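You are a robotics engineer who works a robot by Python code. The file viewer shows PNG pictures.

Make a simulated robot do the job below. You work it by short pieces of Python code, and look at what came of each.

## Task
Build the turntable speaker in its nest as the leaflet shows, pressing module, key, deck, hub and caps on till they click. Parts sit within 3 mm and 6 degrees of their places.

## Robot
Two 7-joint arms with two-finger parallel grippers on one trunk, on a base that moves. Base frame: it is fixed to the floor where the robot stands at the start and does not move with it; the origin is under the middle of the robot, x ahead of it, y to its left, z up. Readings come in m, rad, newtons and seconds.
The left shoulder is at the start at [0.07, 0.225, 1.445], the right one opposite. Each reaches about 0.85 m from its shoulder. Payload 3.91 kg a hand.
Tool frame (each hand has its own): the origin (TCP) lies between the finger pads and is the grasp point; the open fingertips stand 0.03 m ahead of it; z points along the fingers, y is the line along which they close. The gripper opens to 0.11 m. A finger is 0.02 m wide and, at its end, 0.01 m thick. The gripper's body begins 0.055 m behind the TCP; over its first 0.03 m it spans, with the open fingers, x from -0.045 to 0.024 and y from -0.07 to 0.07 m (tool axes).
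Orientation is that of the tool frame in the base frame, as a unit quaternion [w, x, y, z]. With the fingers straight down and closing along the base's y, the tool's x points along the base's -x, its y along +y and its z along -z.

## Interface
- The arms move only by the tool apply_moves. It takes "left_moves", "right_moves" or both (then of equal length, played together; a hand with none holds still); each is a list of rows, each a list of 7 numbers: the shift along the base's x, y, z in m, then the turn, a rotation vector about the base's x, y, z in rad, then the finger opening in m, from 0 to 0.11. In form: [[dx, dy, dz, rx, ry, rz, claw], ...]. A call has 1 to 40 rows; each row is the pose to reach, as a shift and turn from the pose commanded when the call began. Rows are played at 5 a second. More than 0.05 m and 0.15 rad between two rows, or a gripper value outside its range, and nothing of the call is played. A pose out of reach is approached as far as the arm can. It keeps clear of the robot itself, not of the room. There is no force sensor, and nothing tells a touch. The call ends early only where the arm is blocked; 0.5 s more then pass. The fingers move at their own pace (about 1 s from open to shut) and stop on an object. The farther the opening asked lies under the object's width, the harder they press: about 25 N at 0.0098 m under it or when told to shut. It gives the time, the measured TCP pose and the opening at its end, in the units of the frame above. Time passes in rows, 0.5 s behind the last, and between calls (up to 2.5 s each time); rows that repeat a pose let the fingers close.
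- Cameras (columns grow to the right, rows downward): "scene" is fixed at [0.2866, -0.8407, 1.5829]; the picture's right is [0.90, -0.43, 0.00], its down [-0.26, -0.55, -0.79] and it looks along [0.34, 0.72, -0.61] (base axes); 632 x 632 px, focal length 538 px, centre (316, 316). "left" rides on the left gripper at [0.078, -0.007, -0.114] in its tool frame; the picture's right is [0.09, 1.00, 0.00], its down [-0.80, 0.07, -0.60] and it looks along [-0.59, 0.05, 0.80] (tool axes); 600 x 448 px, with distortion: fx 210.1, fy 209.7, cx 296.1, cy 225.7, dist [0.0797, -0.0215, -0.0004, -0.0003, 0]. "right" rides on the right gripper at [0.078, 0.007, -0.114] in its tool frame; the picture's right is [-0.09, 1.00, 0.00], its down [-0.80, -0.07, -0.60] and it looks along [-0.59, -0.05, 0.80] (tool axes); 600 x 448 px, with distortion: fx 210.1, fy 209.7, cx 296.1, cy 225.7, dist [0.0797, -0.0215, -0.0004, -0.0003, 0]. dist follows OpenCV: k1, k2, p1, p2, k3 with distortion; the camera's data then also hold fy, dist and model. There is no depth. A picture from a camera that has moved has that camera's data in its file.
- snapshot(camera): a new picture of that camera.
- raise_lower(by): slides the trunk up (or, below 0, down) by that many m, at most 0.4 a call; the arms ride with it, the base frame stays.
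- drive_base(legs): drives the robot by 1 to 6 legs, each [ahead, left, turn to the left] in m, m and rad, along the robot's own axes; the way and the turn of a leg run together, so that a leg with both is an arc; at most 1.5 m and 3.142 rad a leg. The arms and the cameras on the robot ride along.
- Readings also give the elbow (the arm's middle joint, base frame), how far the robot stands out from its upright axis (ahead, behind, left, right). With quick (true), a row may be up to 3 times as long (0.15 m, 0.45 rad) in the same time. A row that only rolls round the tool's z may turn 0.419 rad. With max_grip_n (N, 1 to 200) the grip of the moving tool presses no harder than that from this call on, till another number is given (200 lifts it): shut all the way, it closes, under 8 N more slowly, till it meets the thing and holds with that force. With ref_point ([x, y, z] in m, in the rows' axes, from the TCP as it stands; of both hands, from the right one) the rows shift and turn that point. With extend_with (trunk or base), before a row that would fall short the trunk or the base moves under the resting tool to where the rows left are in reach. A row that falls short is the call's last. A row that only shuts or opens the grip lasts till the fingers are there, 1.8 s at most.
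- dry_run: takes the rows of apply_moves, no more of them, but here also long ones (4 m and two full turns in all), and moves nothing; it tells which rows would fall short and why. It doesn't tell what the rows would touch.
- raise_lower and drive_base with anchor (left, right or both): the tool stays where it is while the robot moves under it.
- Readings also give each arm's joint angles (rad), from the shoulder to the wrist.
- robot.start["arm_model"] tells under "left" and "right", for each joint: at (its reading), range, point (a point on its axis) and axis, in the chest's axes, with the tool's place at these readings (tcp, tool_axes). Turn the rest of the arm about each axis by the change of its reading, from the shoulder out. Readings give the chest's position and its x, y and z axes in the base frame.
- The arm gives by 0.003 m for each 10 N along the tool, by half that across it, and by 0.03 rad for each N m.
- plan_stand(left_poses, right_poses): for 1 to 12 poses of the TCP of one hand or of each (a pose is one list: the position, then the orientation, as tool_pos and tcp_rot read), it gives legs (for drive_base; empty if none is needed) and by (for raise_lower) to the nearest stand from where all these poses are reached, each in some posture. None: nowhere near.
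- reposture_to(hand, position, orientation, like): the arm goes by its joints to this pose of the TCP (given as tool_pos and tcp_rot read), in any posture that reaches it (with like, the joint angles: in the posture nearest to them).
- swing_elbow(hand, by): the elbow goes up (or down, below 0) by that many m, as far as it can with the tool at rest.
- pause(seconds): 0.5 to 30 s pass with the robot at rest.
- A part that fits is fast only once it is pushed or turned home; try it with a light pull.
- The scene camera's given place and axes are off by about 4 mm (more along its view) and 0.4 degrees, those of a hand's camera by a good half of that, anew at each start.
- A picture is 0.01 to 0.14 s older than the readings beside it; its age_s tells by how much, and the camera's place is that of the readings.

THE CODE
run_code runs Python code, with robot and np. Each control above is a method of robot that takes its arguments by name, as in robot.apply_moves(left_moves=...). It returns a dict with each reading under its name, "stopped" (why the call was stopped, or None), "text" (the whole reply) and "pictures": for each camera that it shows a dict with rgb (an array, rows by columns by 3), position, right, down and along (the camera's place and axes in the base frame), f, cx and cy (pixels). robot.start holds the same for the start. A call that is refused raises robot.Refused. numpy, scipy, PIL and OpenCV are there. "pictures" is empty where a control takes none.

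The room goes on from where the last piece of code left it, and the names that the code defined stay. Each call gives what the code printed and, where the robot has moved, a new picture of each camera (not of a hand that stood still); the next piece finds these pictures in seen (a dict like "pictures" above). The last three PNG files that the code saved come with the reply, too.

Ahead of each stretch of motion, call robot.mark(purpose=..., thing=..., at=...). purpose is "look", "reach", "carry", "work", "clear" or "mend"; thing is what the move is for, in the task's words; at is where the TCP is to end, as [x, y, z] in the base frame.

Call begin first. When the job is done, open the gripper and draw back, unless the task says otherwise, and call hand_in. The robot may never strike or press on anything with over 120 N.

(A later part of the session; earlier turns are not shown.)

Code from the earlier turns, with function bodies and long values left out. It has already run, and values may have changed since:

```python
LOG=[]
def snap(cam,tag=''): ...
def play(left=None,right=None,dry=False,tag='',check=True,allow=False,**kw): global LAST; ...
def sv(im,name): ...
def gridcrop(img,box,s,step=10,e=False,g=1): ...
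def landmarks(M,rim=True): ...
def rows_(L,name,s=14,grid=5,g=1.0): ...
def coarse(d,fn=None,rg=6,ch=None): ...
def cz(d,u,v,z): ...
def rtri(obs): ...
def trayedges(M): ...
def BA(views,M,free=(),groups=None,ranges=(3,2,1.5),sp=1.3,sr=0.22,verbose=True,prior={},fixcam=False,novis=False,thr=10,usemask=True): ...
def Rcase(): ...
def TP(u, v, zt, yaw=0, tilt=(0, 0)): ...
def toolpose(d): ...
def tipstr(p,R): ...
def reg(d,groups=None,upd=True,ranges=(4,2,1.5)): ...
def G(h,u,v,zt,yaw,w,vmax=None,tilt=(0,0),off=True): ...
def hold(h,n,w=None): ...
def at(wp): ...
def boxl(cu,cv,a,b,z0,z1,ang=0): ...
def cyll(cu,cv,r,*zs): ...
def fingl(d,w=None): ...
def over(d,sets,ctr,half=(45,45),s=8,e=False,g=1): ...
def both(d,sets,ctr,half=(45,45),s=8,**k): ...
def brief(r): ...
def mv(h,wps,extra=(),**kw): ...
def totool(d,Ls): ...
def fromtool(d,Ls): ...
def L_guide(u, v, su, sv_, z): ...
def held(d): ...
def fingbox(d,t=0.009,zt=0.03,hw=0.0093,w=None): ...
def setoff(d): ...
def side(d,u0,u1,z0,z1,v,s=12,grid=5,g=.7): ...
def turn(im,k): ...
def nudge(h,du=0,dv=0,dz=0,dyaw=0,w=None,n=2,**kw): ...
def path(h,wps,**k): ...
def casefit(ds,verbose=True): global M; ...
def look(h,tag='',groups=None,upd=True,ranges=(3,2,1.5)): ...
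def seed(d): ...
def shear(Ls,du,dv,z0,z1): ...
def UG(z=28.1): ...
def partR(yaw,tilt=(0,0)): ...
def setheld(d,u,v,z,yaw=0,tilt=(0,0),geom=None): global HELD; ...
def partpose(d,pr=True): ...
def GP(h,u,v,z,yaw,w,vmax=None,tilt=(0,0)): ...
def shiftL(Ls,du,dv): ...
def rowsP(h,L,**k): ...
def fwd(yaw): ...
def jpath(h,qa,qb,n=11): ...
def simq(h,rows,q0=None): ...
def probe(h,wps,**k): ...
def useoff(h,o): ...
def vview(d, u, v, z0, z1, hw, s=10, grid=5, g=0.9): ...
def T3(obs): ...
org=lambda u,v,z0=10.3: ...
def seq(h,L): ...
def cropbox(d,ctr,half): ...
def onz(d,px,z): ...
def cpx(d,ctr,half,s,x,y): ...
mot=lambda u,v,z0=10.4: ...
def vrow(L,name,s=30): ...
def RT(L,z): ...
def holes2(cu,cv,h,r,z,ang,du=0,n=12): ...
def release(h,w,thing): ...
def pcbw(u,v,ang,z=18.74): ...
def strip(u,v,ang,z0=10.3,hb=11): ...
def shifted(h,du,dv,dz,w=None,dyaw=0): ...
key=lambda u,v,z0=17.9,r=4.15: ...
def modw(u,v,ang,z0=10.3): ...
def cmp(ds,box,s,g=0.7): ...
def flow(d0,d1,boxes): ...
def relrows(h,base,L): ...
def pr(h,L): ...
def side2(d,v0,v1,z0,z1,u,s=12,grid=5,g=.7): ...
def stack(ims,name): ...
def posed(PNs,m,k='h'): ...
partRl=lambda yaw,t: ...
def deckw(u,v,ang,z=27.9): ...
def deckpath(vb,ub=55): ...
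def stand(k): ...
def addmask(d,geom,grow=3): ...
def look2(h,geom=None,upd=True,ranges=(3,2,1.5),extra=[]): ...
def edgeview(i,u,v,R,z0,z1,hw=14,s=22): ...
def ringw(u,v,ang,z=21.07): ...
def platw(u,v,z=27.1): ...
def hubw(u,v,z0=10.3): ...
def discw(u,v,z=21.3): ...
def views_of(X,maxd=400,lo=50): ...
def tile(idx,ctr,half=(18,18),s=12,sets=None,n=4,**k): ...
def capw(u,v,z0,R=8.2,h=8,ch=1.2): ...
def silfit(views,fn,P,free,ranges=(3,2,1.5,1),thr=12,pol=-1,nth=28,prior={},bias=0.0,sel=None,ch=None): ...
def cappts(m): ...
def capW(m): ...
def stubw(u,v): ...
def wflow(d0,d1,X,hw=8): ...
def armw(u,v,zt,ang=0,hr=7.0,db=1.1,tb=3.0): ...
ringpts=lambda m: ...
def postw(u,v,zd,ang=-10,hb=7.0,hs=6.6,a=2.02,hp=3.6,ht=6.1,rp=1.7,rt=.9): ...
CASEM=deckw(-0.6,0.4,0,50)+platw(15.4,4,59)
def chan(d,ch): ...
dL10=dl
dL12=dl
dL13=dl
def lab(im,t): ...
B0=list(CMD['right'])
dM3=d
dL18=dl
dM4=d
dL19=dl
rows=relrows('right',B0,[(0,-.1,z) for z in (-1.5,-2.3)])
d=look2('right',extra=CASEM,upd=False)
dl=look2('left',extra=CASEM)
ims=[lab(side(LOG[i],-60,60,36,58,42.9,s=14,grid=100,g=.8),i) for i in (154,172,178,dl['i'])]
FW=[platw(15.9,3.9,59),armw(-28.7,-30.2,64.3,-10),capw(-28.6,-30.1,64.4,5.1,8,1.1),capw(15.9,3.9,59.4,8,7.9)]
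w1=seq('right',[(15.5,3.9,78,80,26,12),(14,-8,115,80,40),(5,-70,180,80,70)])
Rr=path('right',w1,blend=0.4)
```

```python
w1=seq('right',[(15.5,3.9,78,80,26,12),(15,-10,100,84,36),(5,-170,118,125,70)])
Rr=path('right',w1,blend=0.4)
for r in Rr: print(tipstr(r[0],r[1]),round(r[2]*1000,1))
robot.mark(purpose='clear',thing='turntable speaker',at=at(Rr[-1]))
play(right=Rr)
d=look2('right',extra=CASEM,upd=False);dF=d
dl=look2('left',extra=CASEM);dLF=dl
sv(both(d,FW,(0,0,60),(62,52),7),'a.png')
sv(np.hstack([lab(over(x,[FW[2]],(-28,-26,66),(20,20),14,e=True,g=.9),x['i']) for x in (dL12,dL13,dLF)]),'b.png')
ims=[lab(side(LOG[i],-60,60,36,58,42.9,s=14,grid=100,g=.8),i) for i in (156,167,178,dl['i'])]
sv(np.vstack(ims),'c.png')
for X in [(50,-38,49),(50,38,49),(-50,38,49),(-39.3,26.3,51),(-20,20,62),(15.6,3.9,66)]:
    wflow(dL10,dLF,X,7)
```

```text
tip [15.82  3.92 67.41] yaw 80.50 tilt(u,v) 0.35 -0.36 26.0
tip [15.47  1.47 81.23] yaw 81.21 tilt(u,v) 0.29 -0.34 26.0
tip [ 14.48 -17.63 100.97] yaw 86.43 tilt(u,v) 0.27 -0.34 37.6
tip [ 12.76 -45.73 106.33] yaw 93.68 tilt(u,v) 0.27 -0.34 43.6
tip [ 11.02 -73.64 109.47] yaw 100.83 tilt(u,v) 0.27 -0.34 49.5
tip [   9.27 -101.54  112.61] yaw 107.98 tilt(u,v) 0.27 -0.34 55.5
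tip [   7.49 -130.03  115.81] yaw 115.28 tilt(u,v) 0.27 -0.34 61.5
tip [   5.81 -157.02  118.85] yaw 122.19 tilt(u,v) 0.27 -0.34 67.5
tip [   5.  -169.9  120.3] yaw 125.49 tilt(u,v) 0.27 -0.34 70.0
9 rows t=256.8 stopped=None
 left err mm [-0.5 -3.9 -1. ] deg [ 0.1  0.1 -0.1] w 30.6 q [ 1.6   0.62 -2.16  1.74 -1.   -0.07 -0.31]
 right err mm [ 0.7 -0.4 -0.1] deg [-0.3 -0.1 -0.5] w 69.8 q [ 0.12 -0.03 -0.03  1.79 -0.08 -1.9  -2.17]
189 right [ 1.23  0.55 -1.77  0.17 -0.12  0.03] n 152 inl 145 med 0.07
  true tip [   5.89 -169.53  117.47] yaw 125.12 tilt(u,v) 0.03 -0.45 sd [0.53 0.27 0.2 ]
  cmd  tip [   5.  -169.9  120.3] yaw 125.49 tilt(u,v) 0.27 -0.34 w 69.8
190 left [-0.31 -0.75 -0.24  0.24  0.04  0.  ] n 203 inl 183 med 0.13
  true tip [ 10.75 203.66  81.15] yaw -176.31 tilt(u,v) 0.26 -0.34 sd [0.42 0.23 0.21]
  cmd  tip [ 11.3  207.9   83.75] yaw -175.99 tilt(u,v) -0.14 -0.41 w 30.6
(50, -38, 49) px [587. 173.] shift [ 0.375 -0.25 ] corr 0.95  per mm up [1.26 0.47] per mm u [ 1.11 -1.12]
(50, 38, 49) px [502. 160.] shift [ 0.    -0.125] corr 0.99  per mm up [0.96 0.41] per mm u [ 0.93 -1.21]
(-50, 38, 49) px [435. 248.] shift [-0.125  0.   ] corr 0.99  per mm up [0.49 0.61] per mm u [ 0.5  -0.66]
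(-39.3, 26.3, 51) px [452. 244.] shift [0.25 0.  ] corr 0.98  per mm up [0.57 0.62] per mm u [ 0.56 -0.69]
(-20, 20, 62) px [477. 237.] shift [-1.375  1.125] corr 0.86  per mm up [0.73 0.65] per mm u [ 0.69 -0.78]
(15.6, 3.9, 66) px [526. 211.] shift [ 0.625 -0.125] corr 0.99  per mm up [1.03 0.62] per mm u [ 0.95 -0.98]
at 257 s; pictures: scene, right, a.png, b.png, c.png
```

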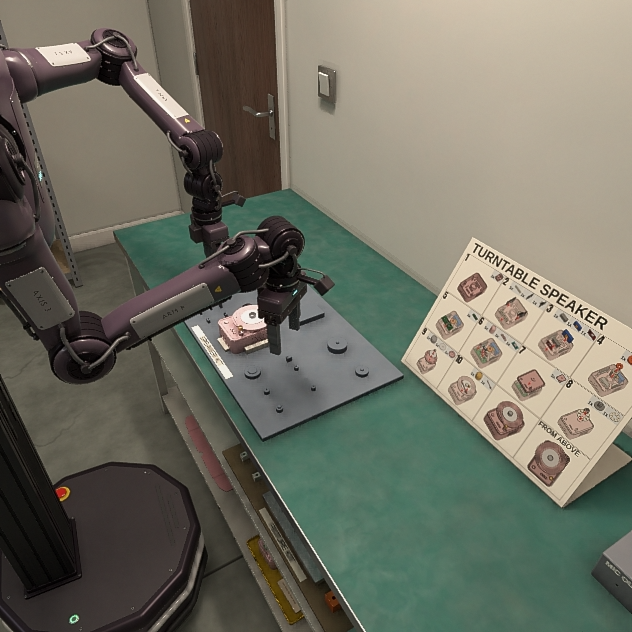

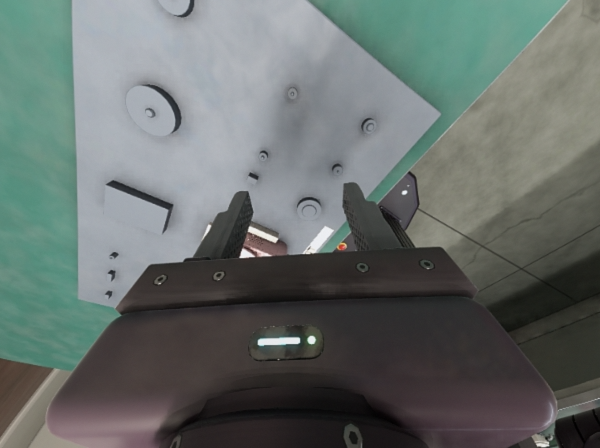

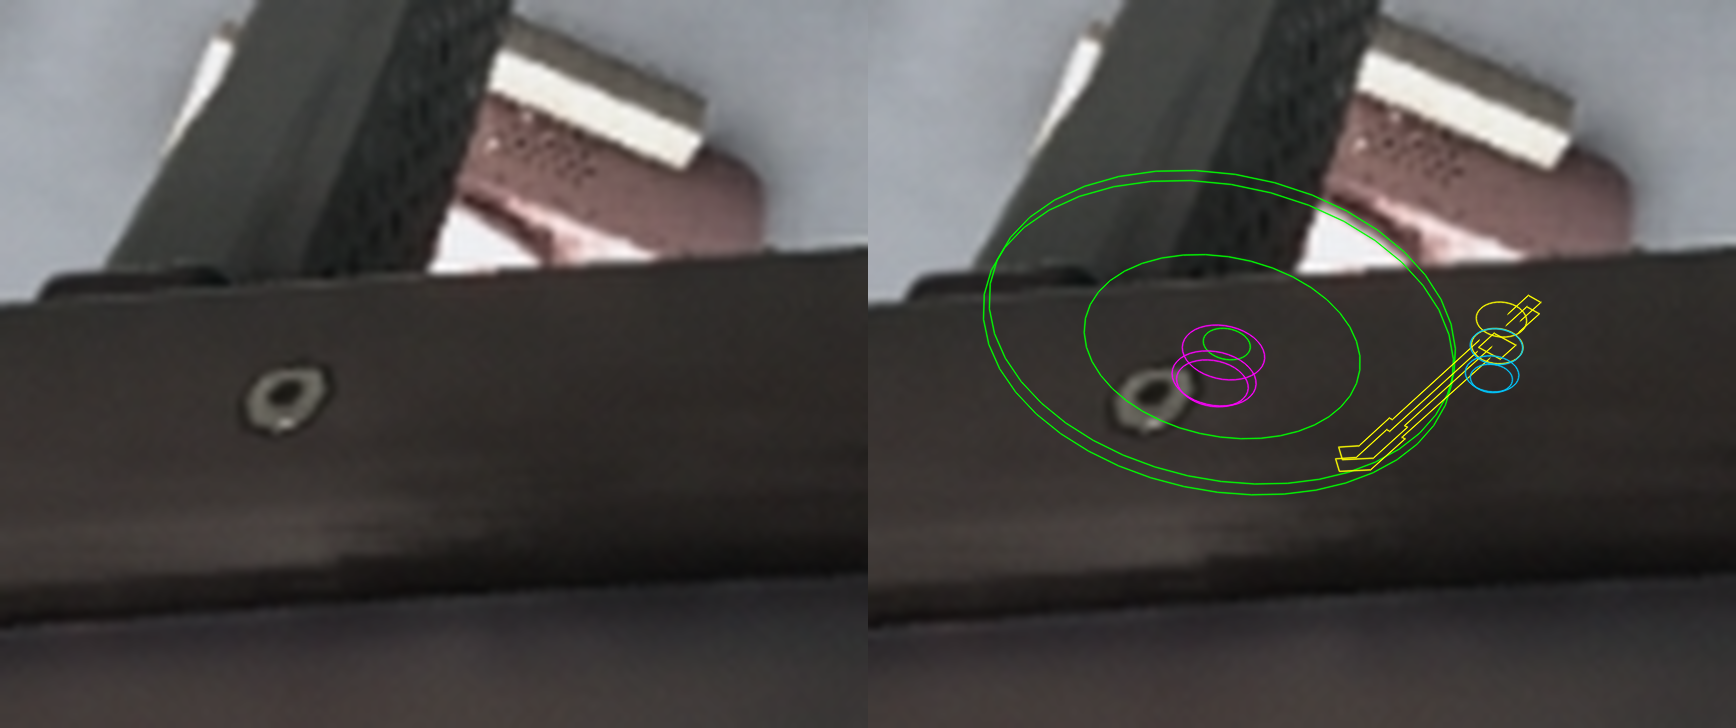

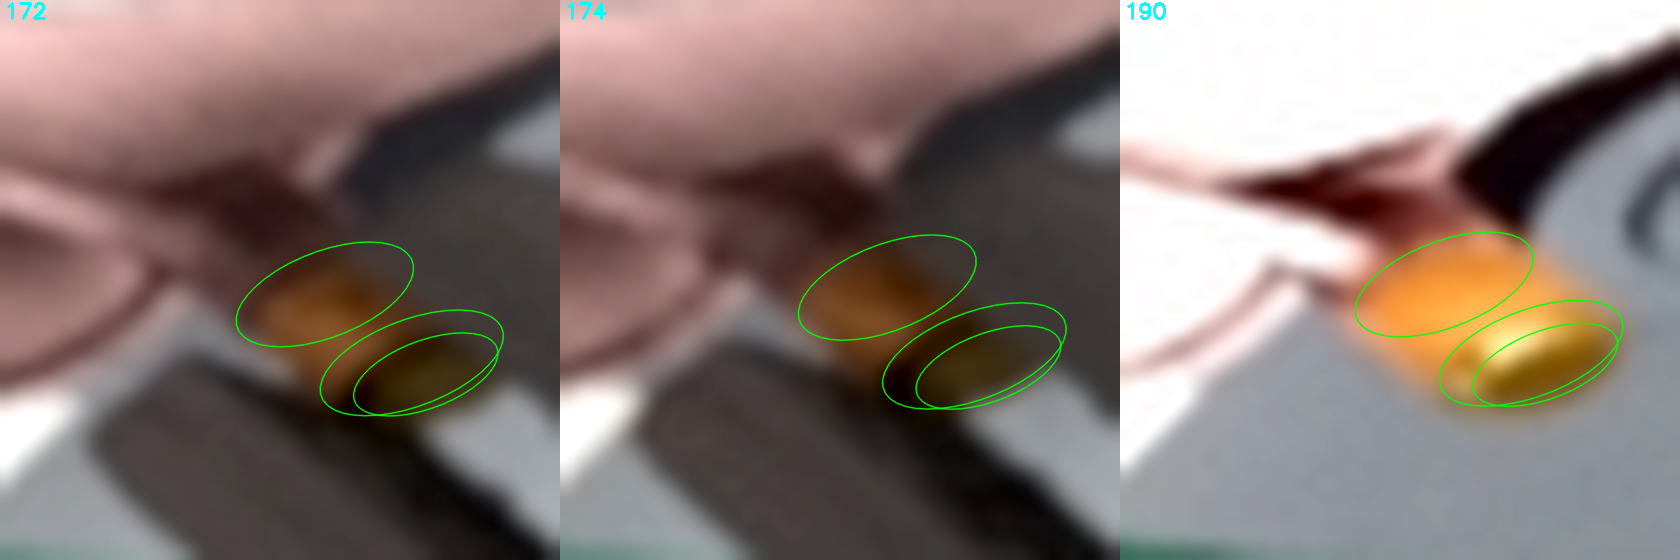

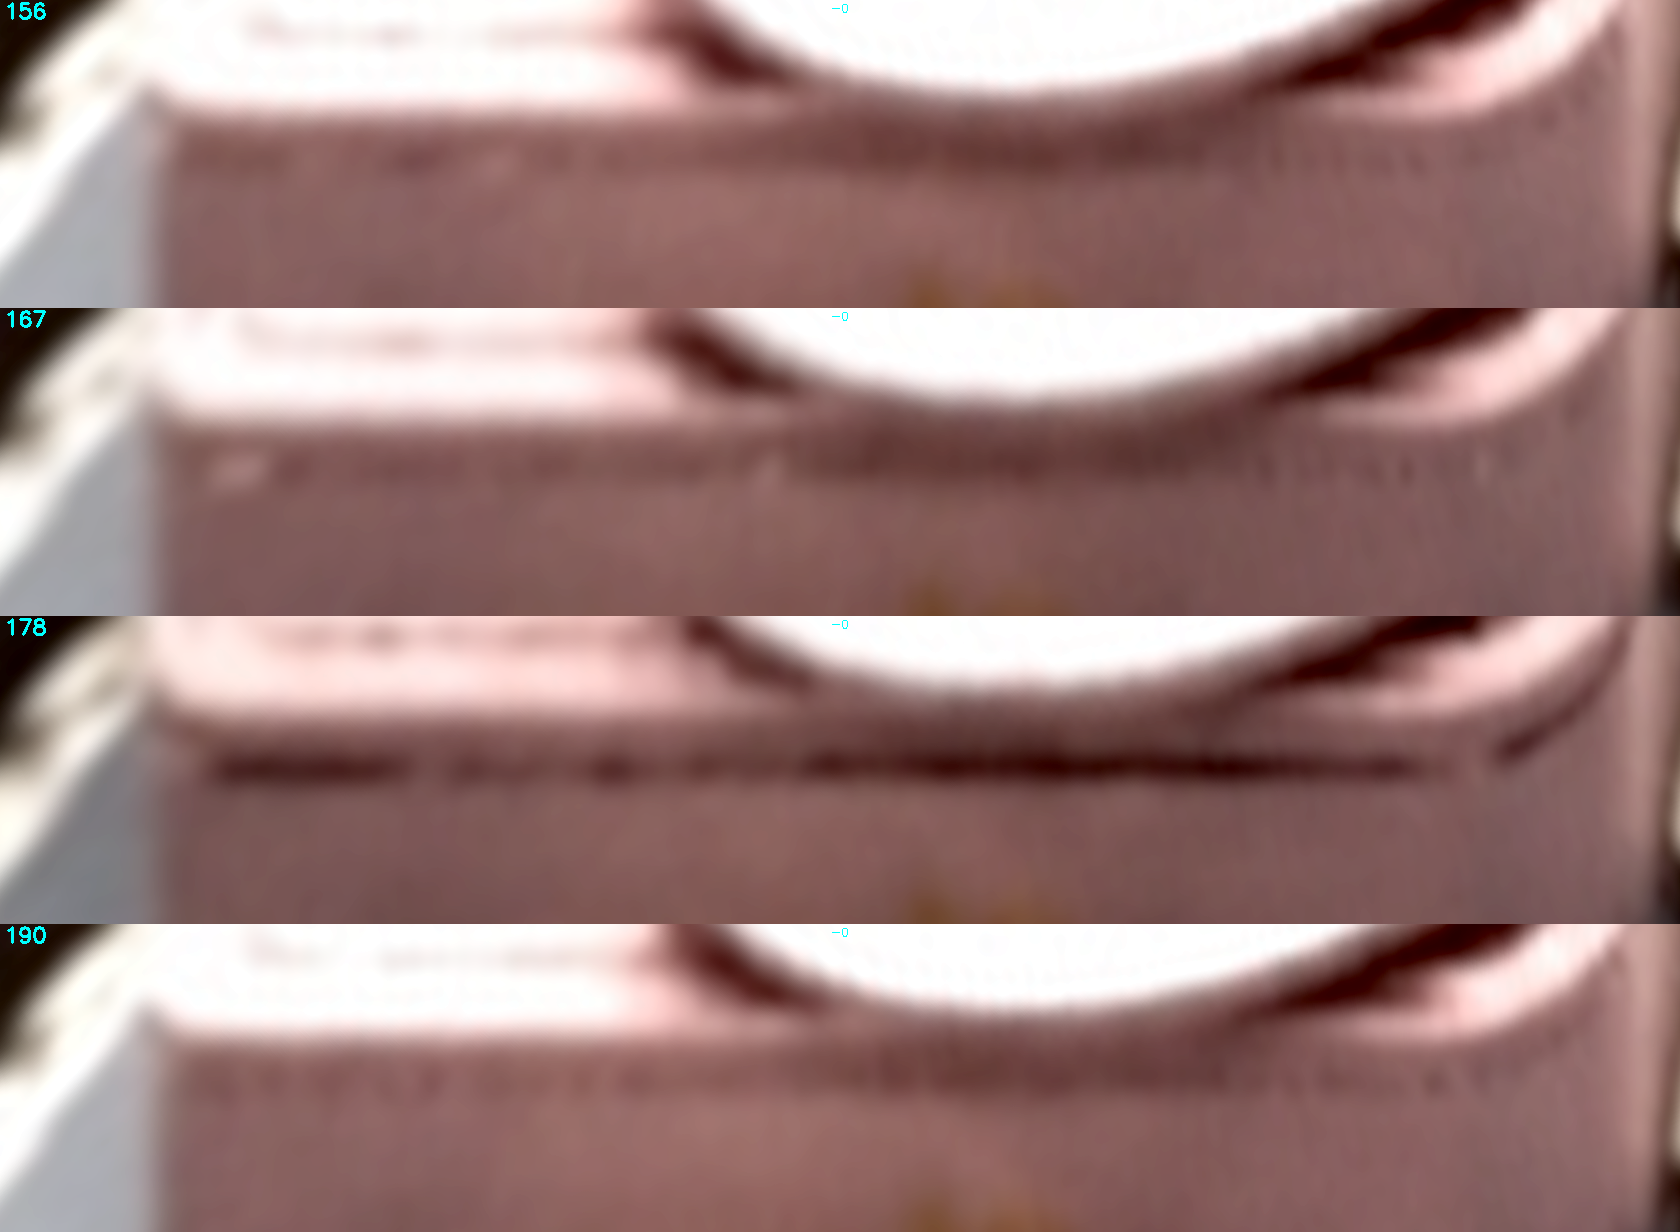

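```python
def gold(d):
    r=d['rgb'].astype(float);d['_gold']=100*(r[...,1]-r[...,2])/(r[...,1]+r[...,2]+20)
for i in range(len(LOG)):
    if LOG[i]['cam']!='scene' and i>=144: gold(LOG[i])
for i in (63,65,58,87): gold(LOG[i])
print('on its stand:')
P0=silfit([LOG[i] for i in (155,157,144,146,63,65,58,87)],cappts,dict(u=39.8,v=-218.9,R=5.1,z=19.2,h=7.6,c=1.1),['u','v','R','h'],ranges=(2,1.5),pol=1,thr=3,ch='gold')
for nm,vs in (('final',(187,185,190)),('deck proud',(179,181,180,178))):
    print(nm)
    silfit([LOG[i] for i in vs],cappts,dict(P0,u=-28.6,v=-30.1,z=65),['u','v','z'],ranges=(2,1.5),pol=1,thr=3,ch='gold')
rows_([[(LOG[i],(-40,-8,-48,30),63.1)] for i in (185,187)],'a.png',s=20,grid=5,g=1.6)
def ctr(im):
    g=im.astype(float);return g
sv(np.hstack([lab(over(x,[armw(-28.7,-30.2,64.3,a)],(-22,0,62),(34,24),9,e=True,g=1.5),'%d %g'%(x['i'],a)) for x,a in ((dL10,-10),(dLF,-10),(dLF,-8.5))]),'b.png')
ds=snap('scene','');sv(gridcrop(ds['rgb'],(205,285,295,365),11,0,False,1),'c.png')
```

```text
on its stand:
u=39.75(0.04) v=-218.94(0.04) R=5.06(0.03) h=7.44(0.15) n [27, 28, 27, 27, 28, 28, 24, 28] med 0.27
final
u=-28.68(0.10) v=-30.23(0.10) z=64.38(0.14) n [24, 26, 28] med 0.40
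deck proud
u=-28.74(0.10) v=-30.32(0.10) z=66.01(0.15) n [24, 26, 12, 23] med 0.45
at 257 s; pictures: a.png, b.png, c.png
```

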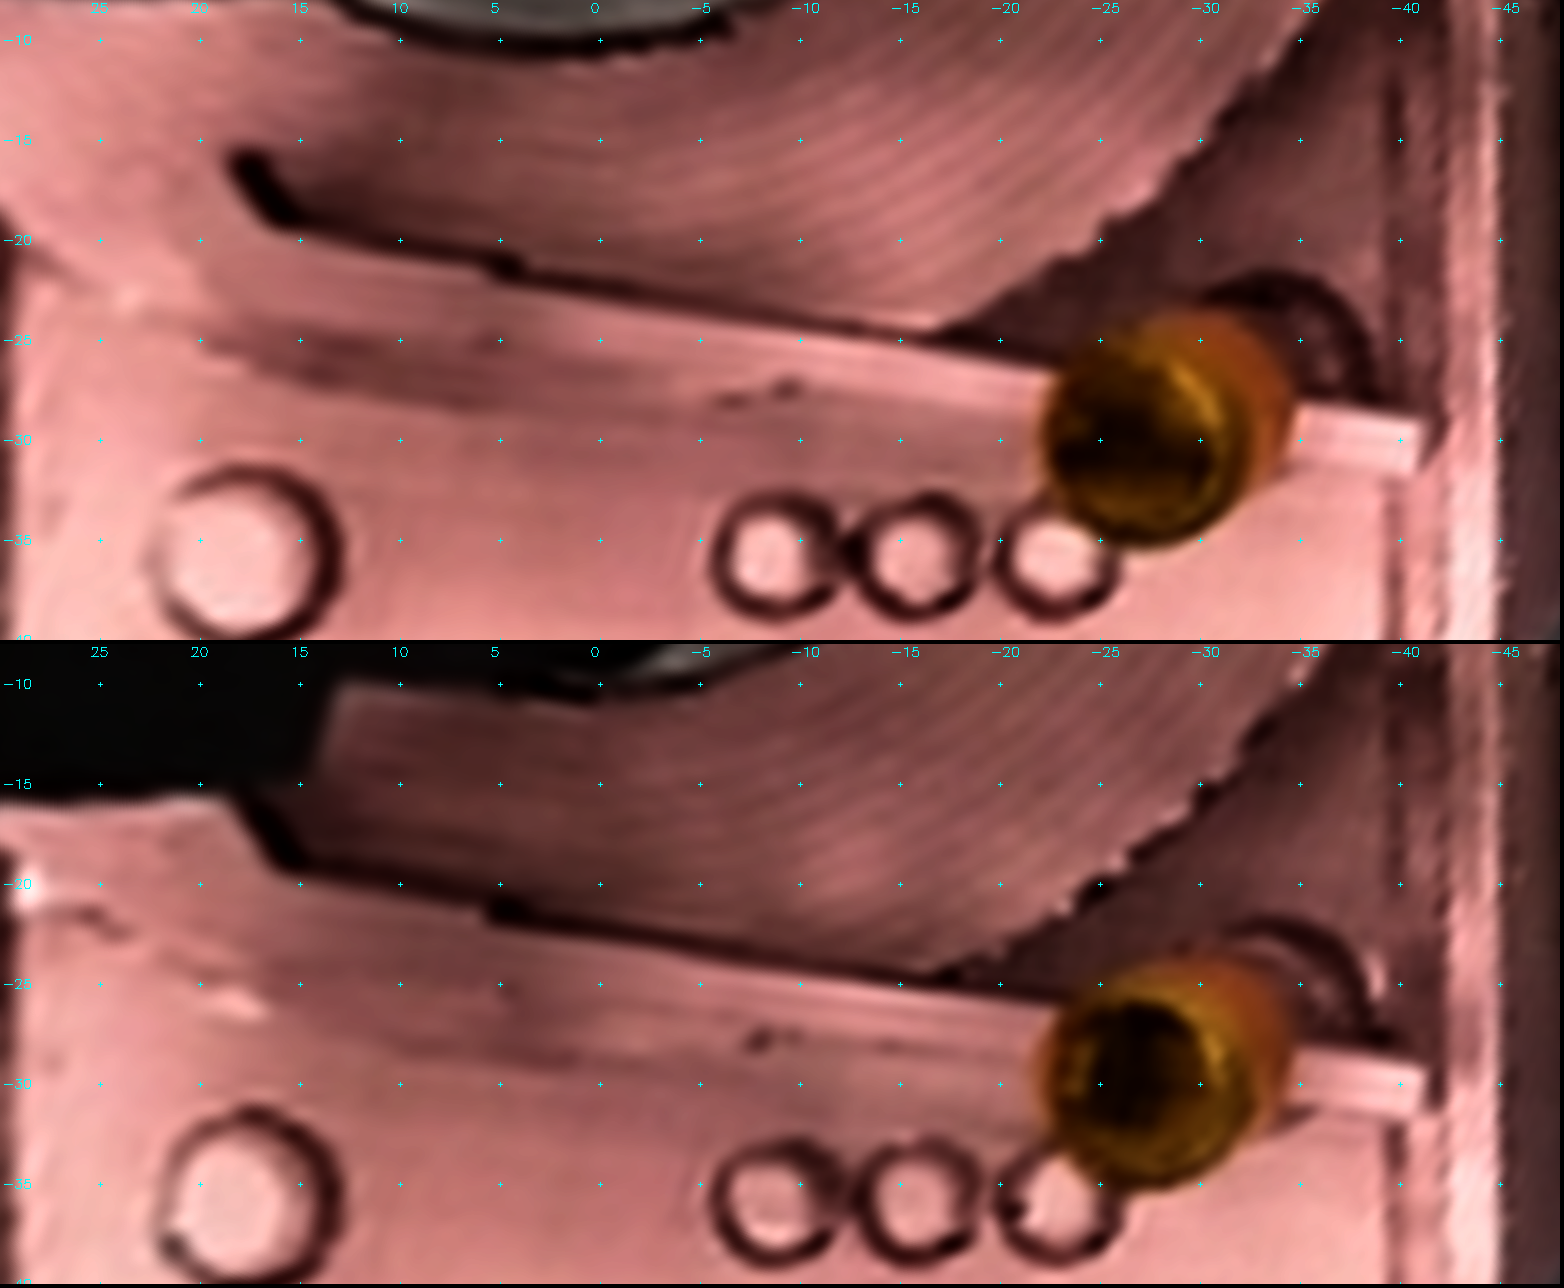

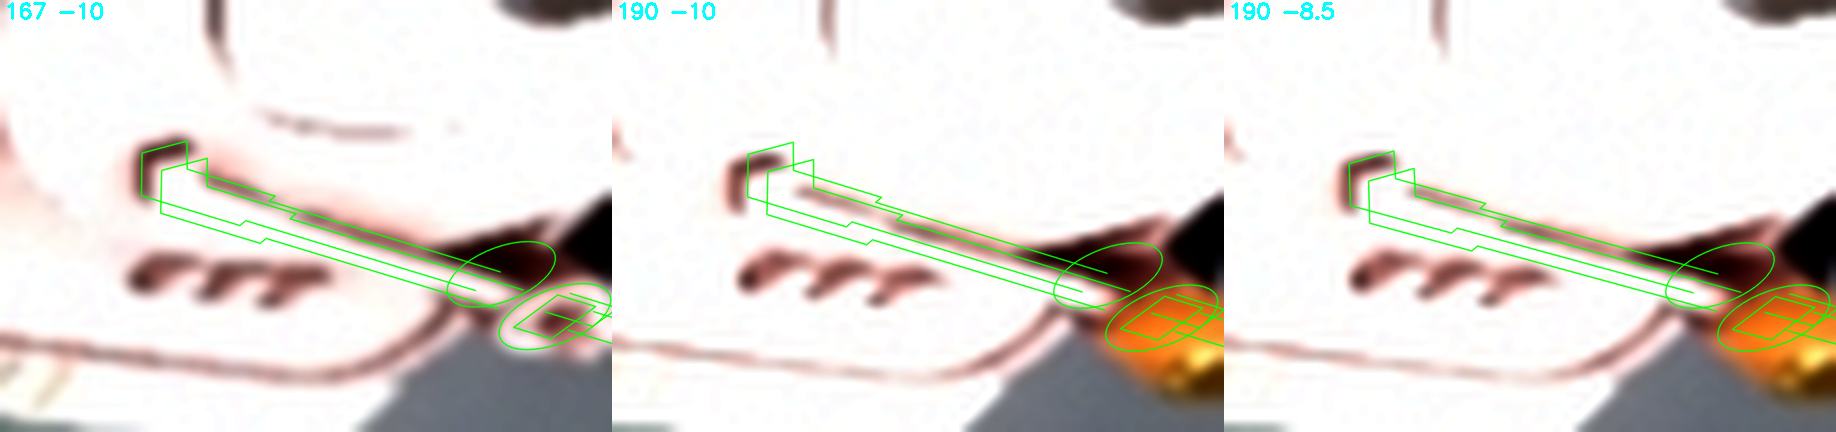

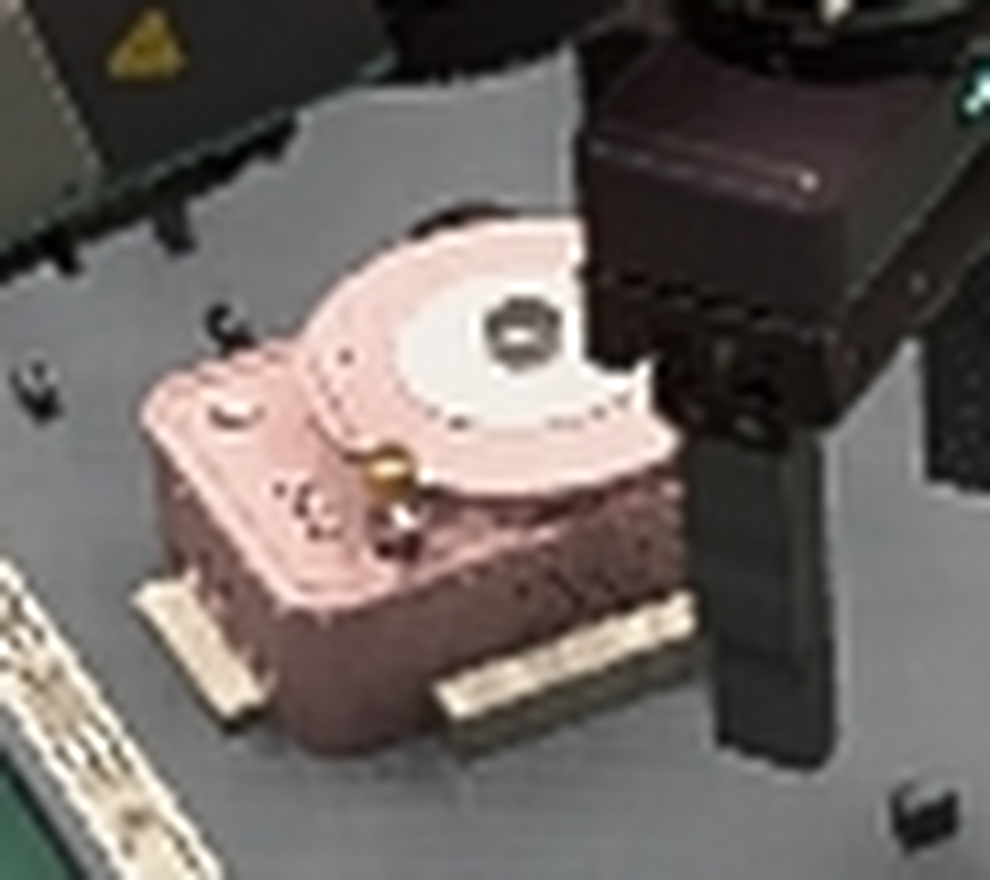

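Request:
hand_in()

```text
Handed in.
```

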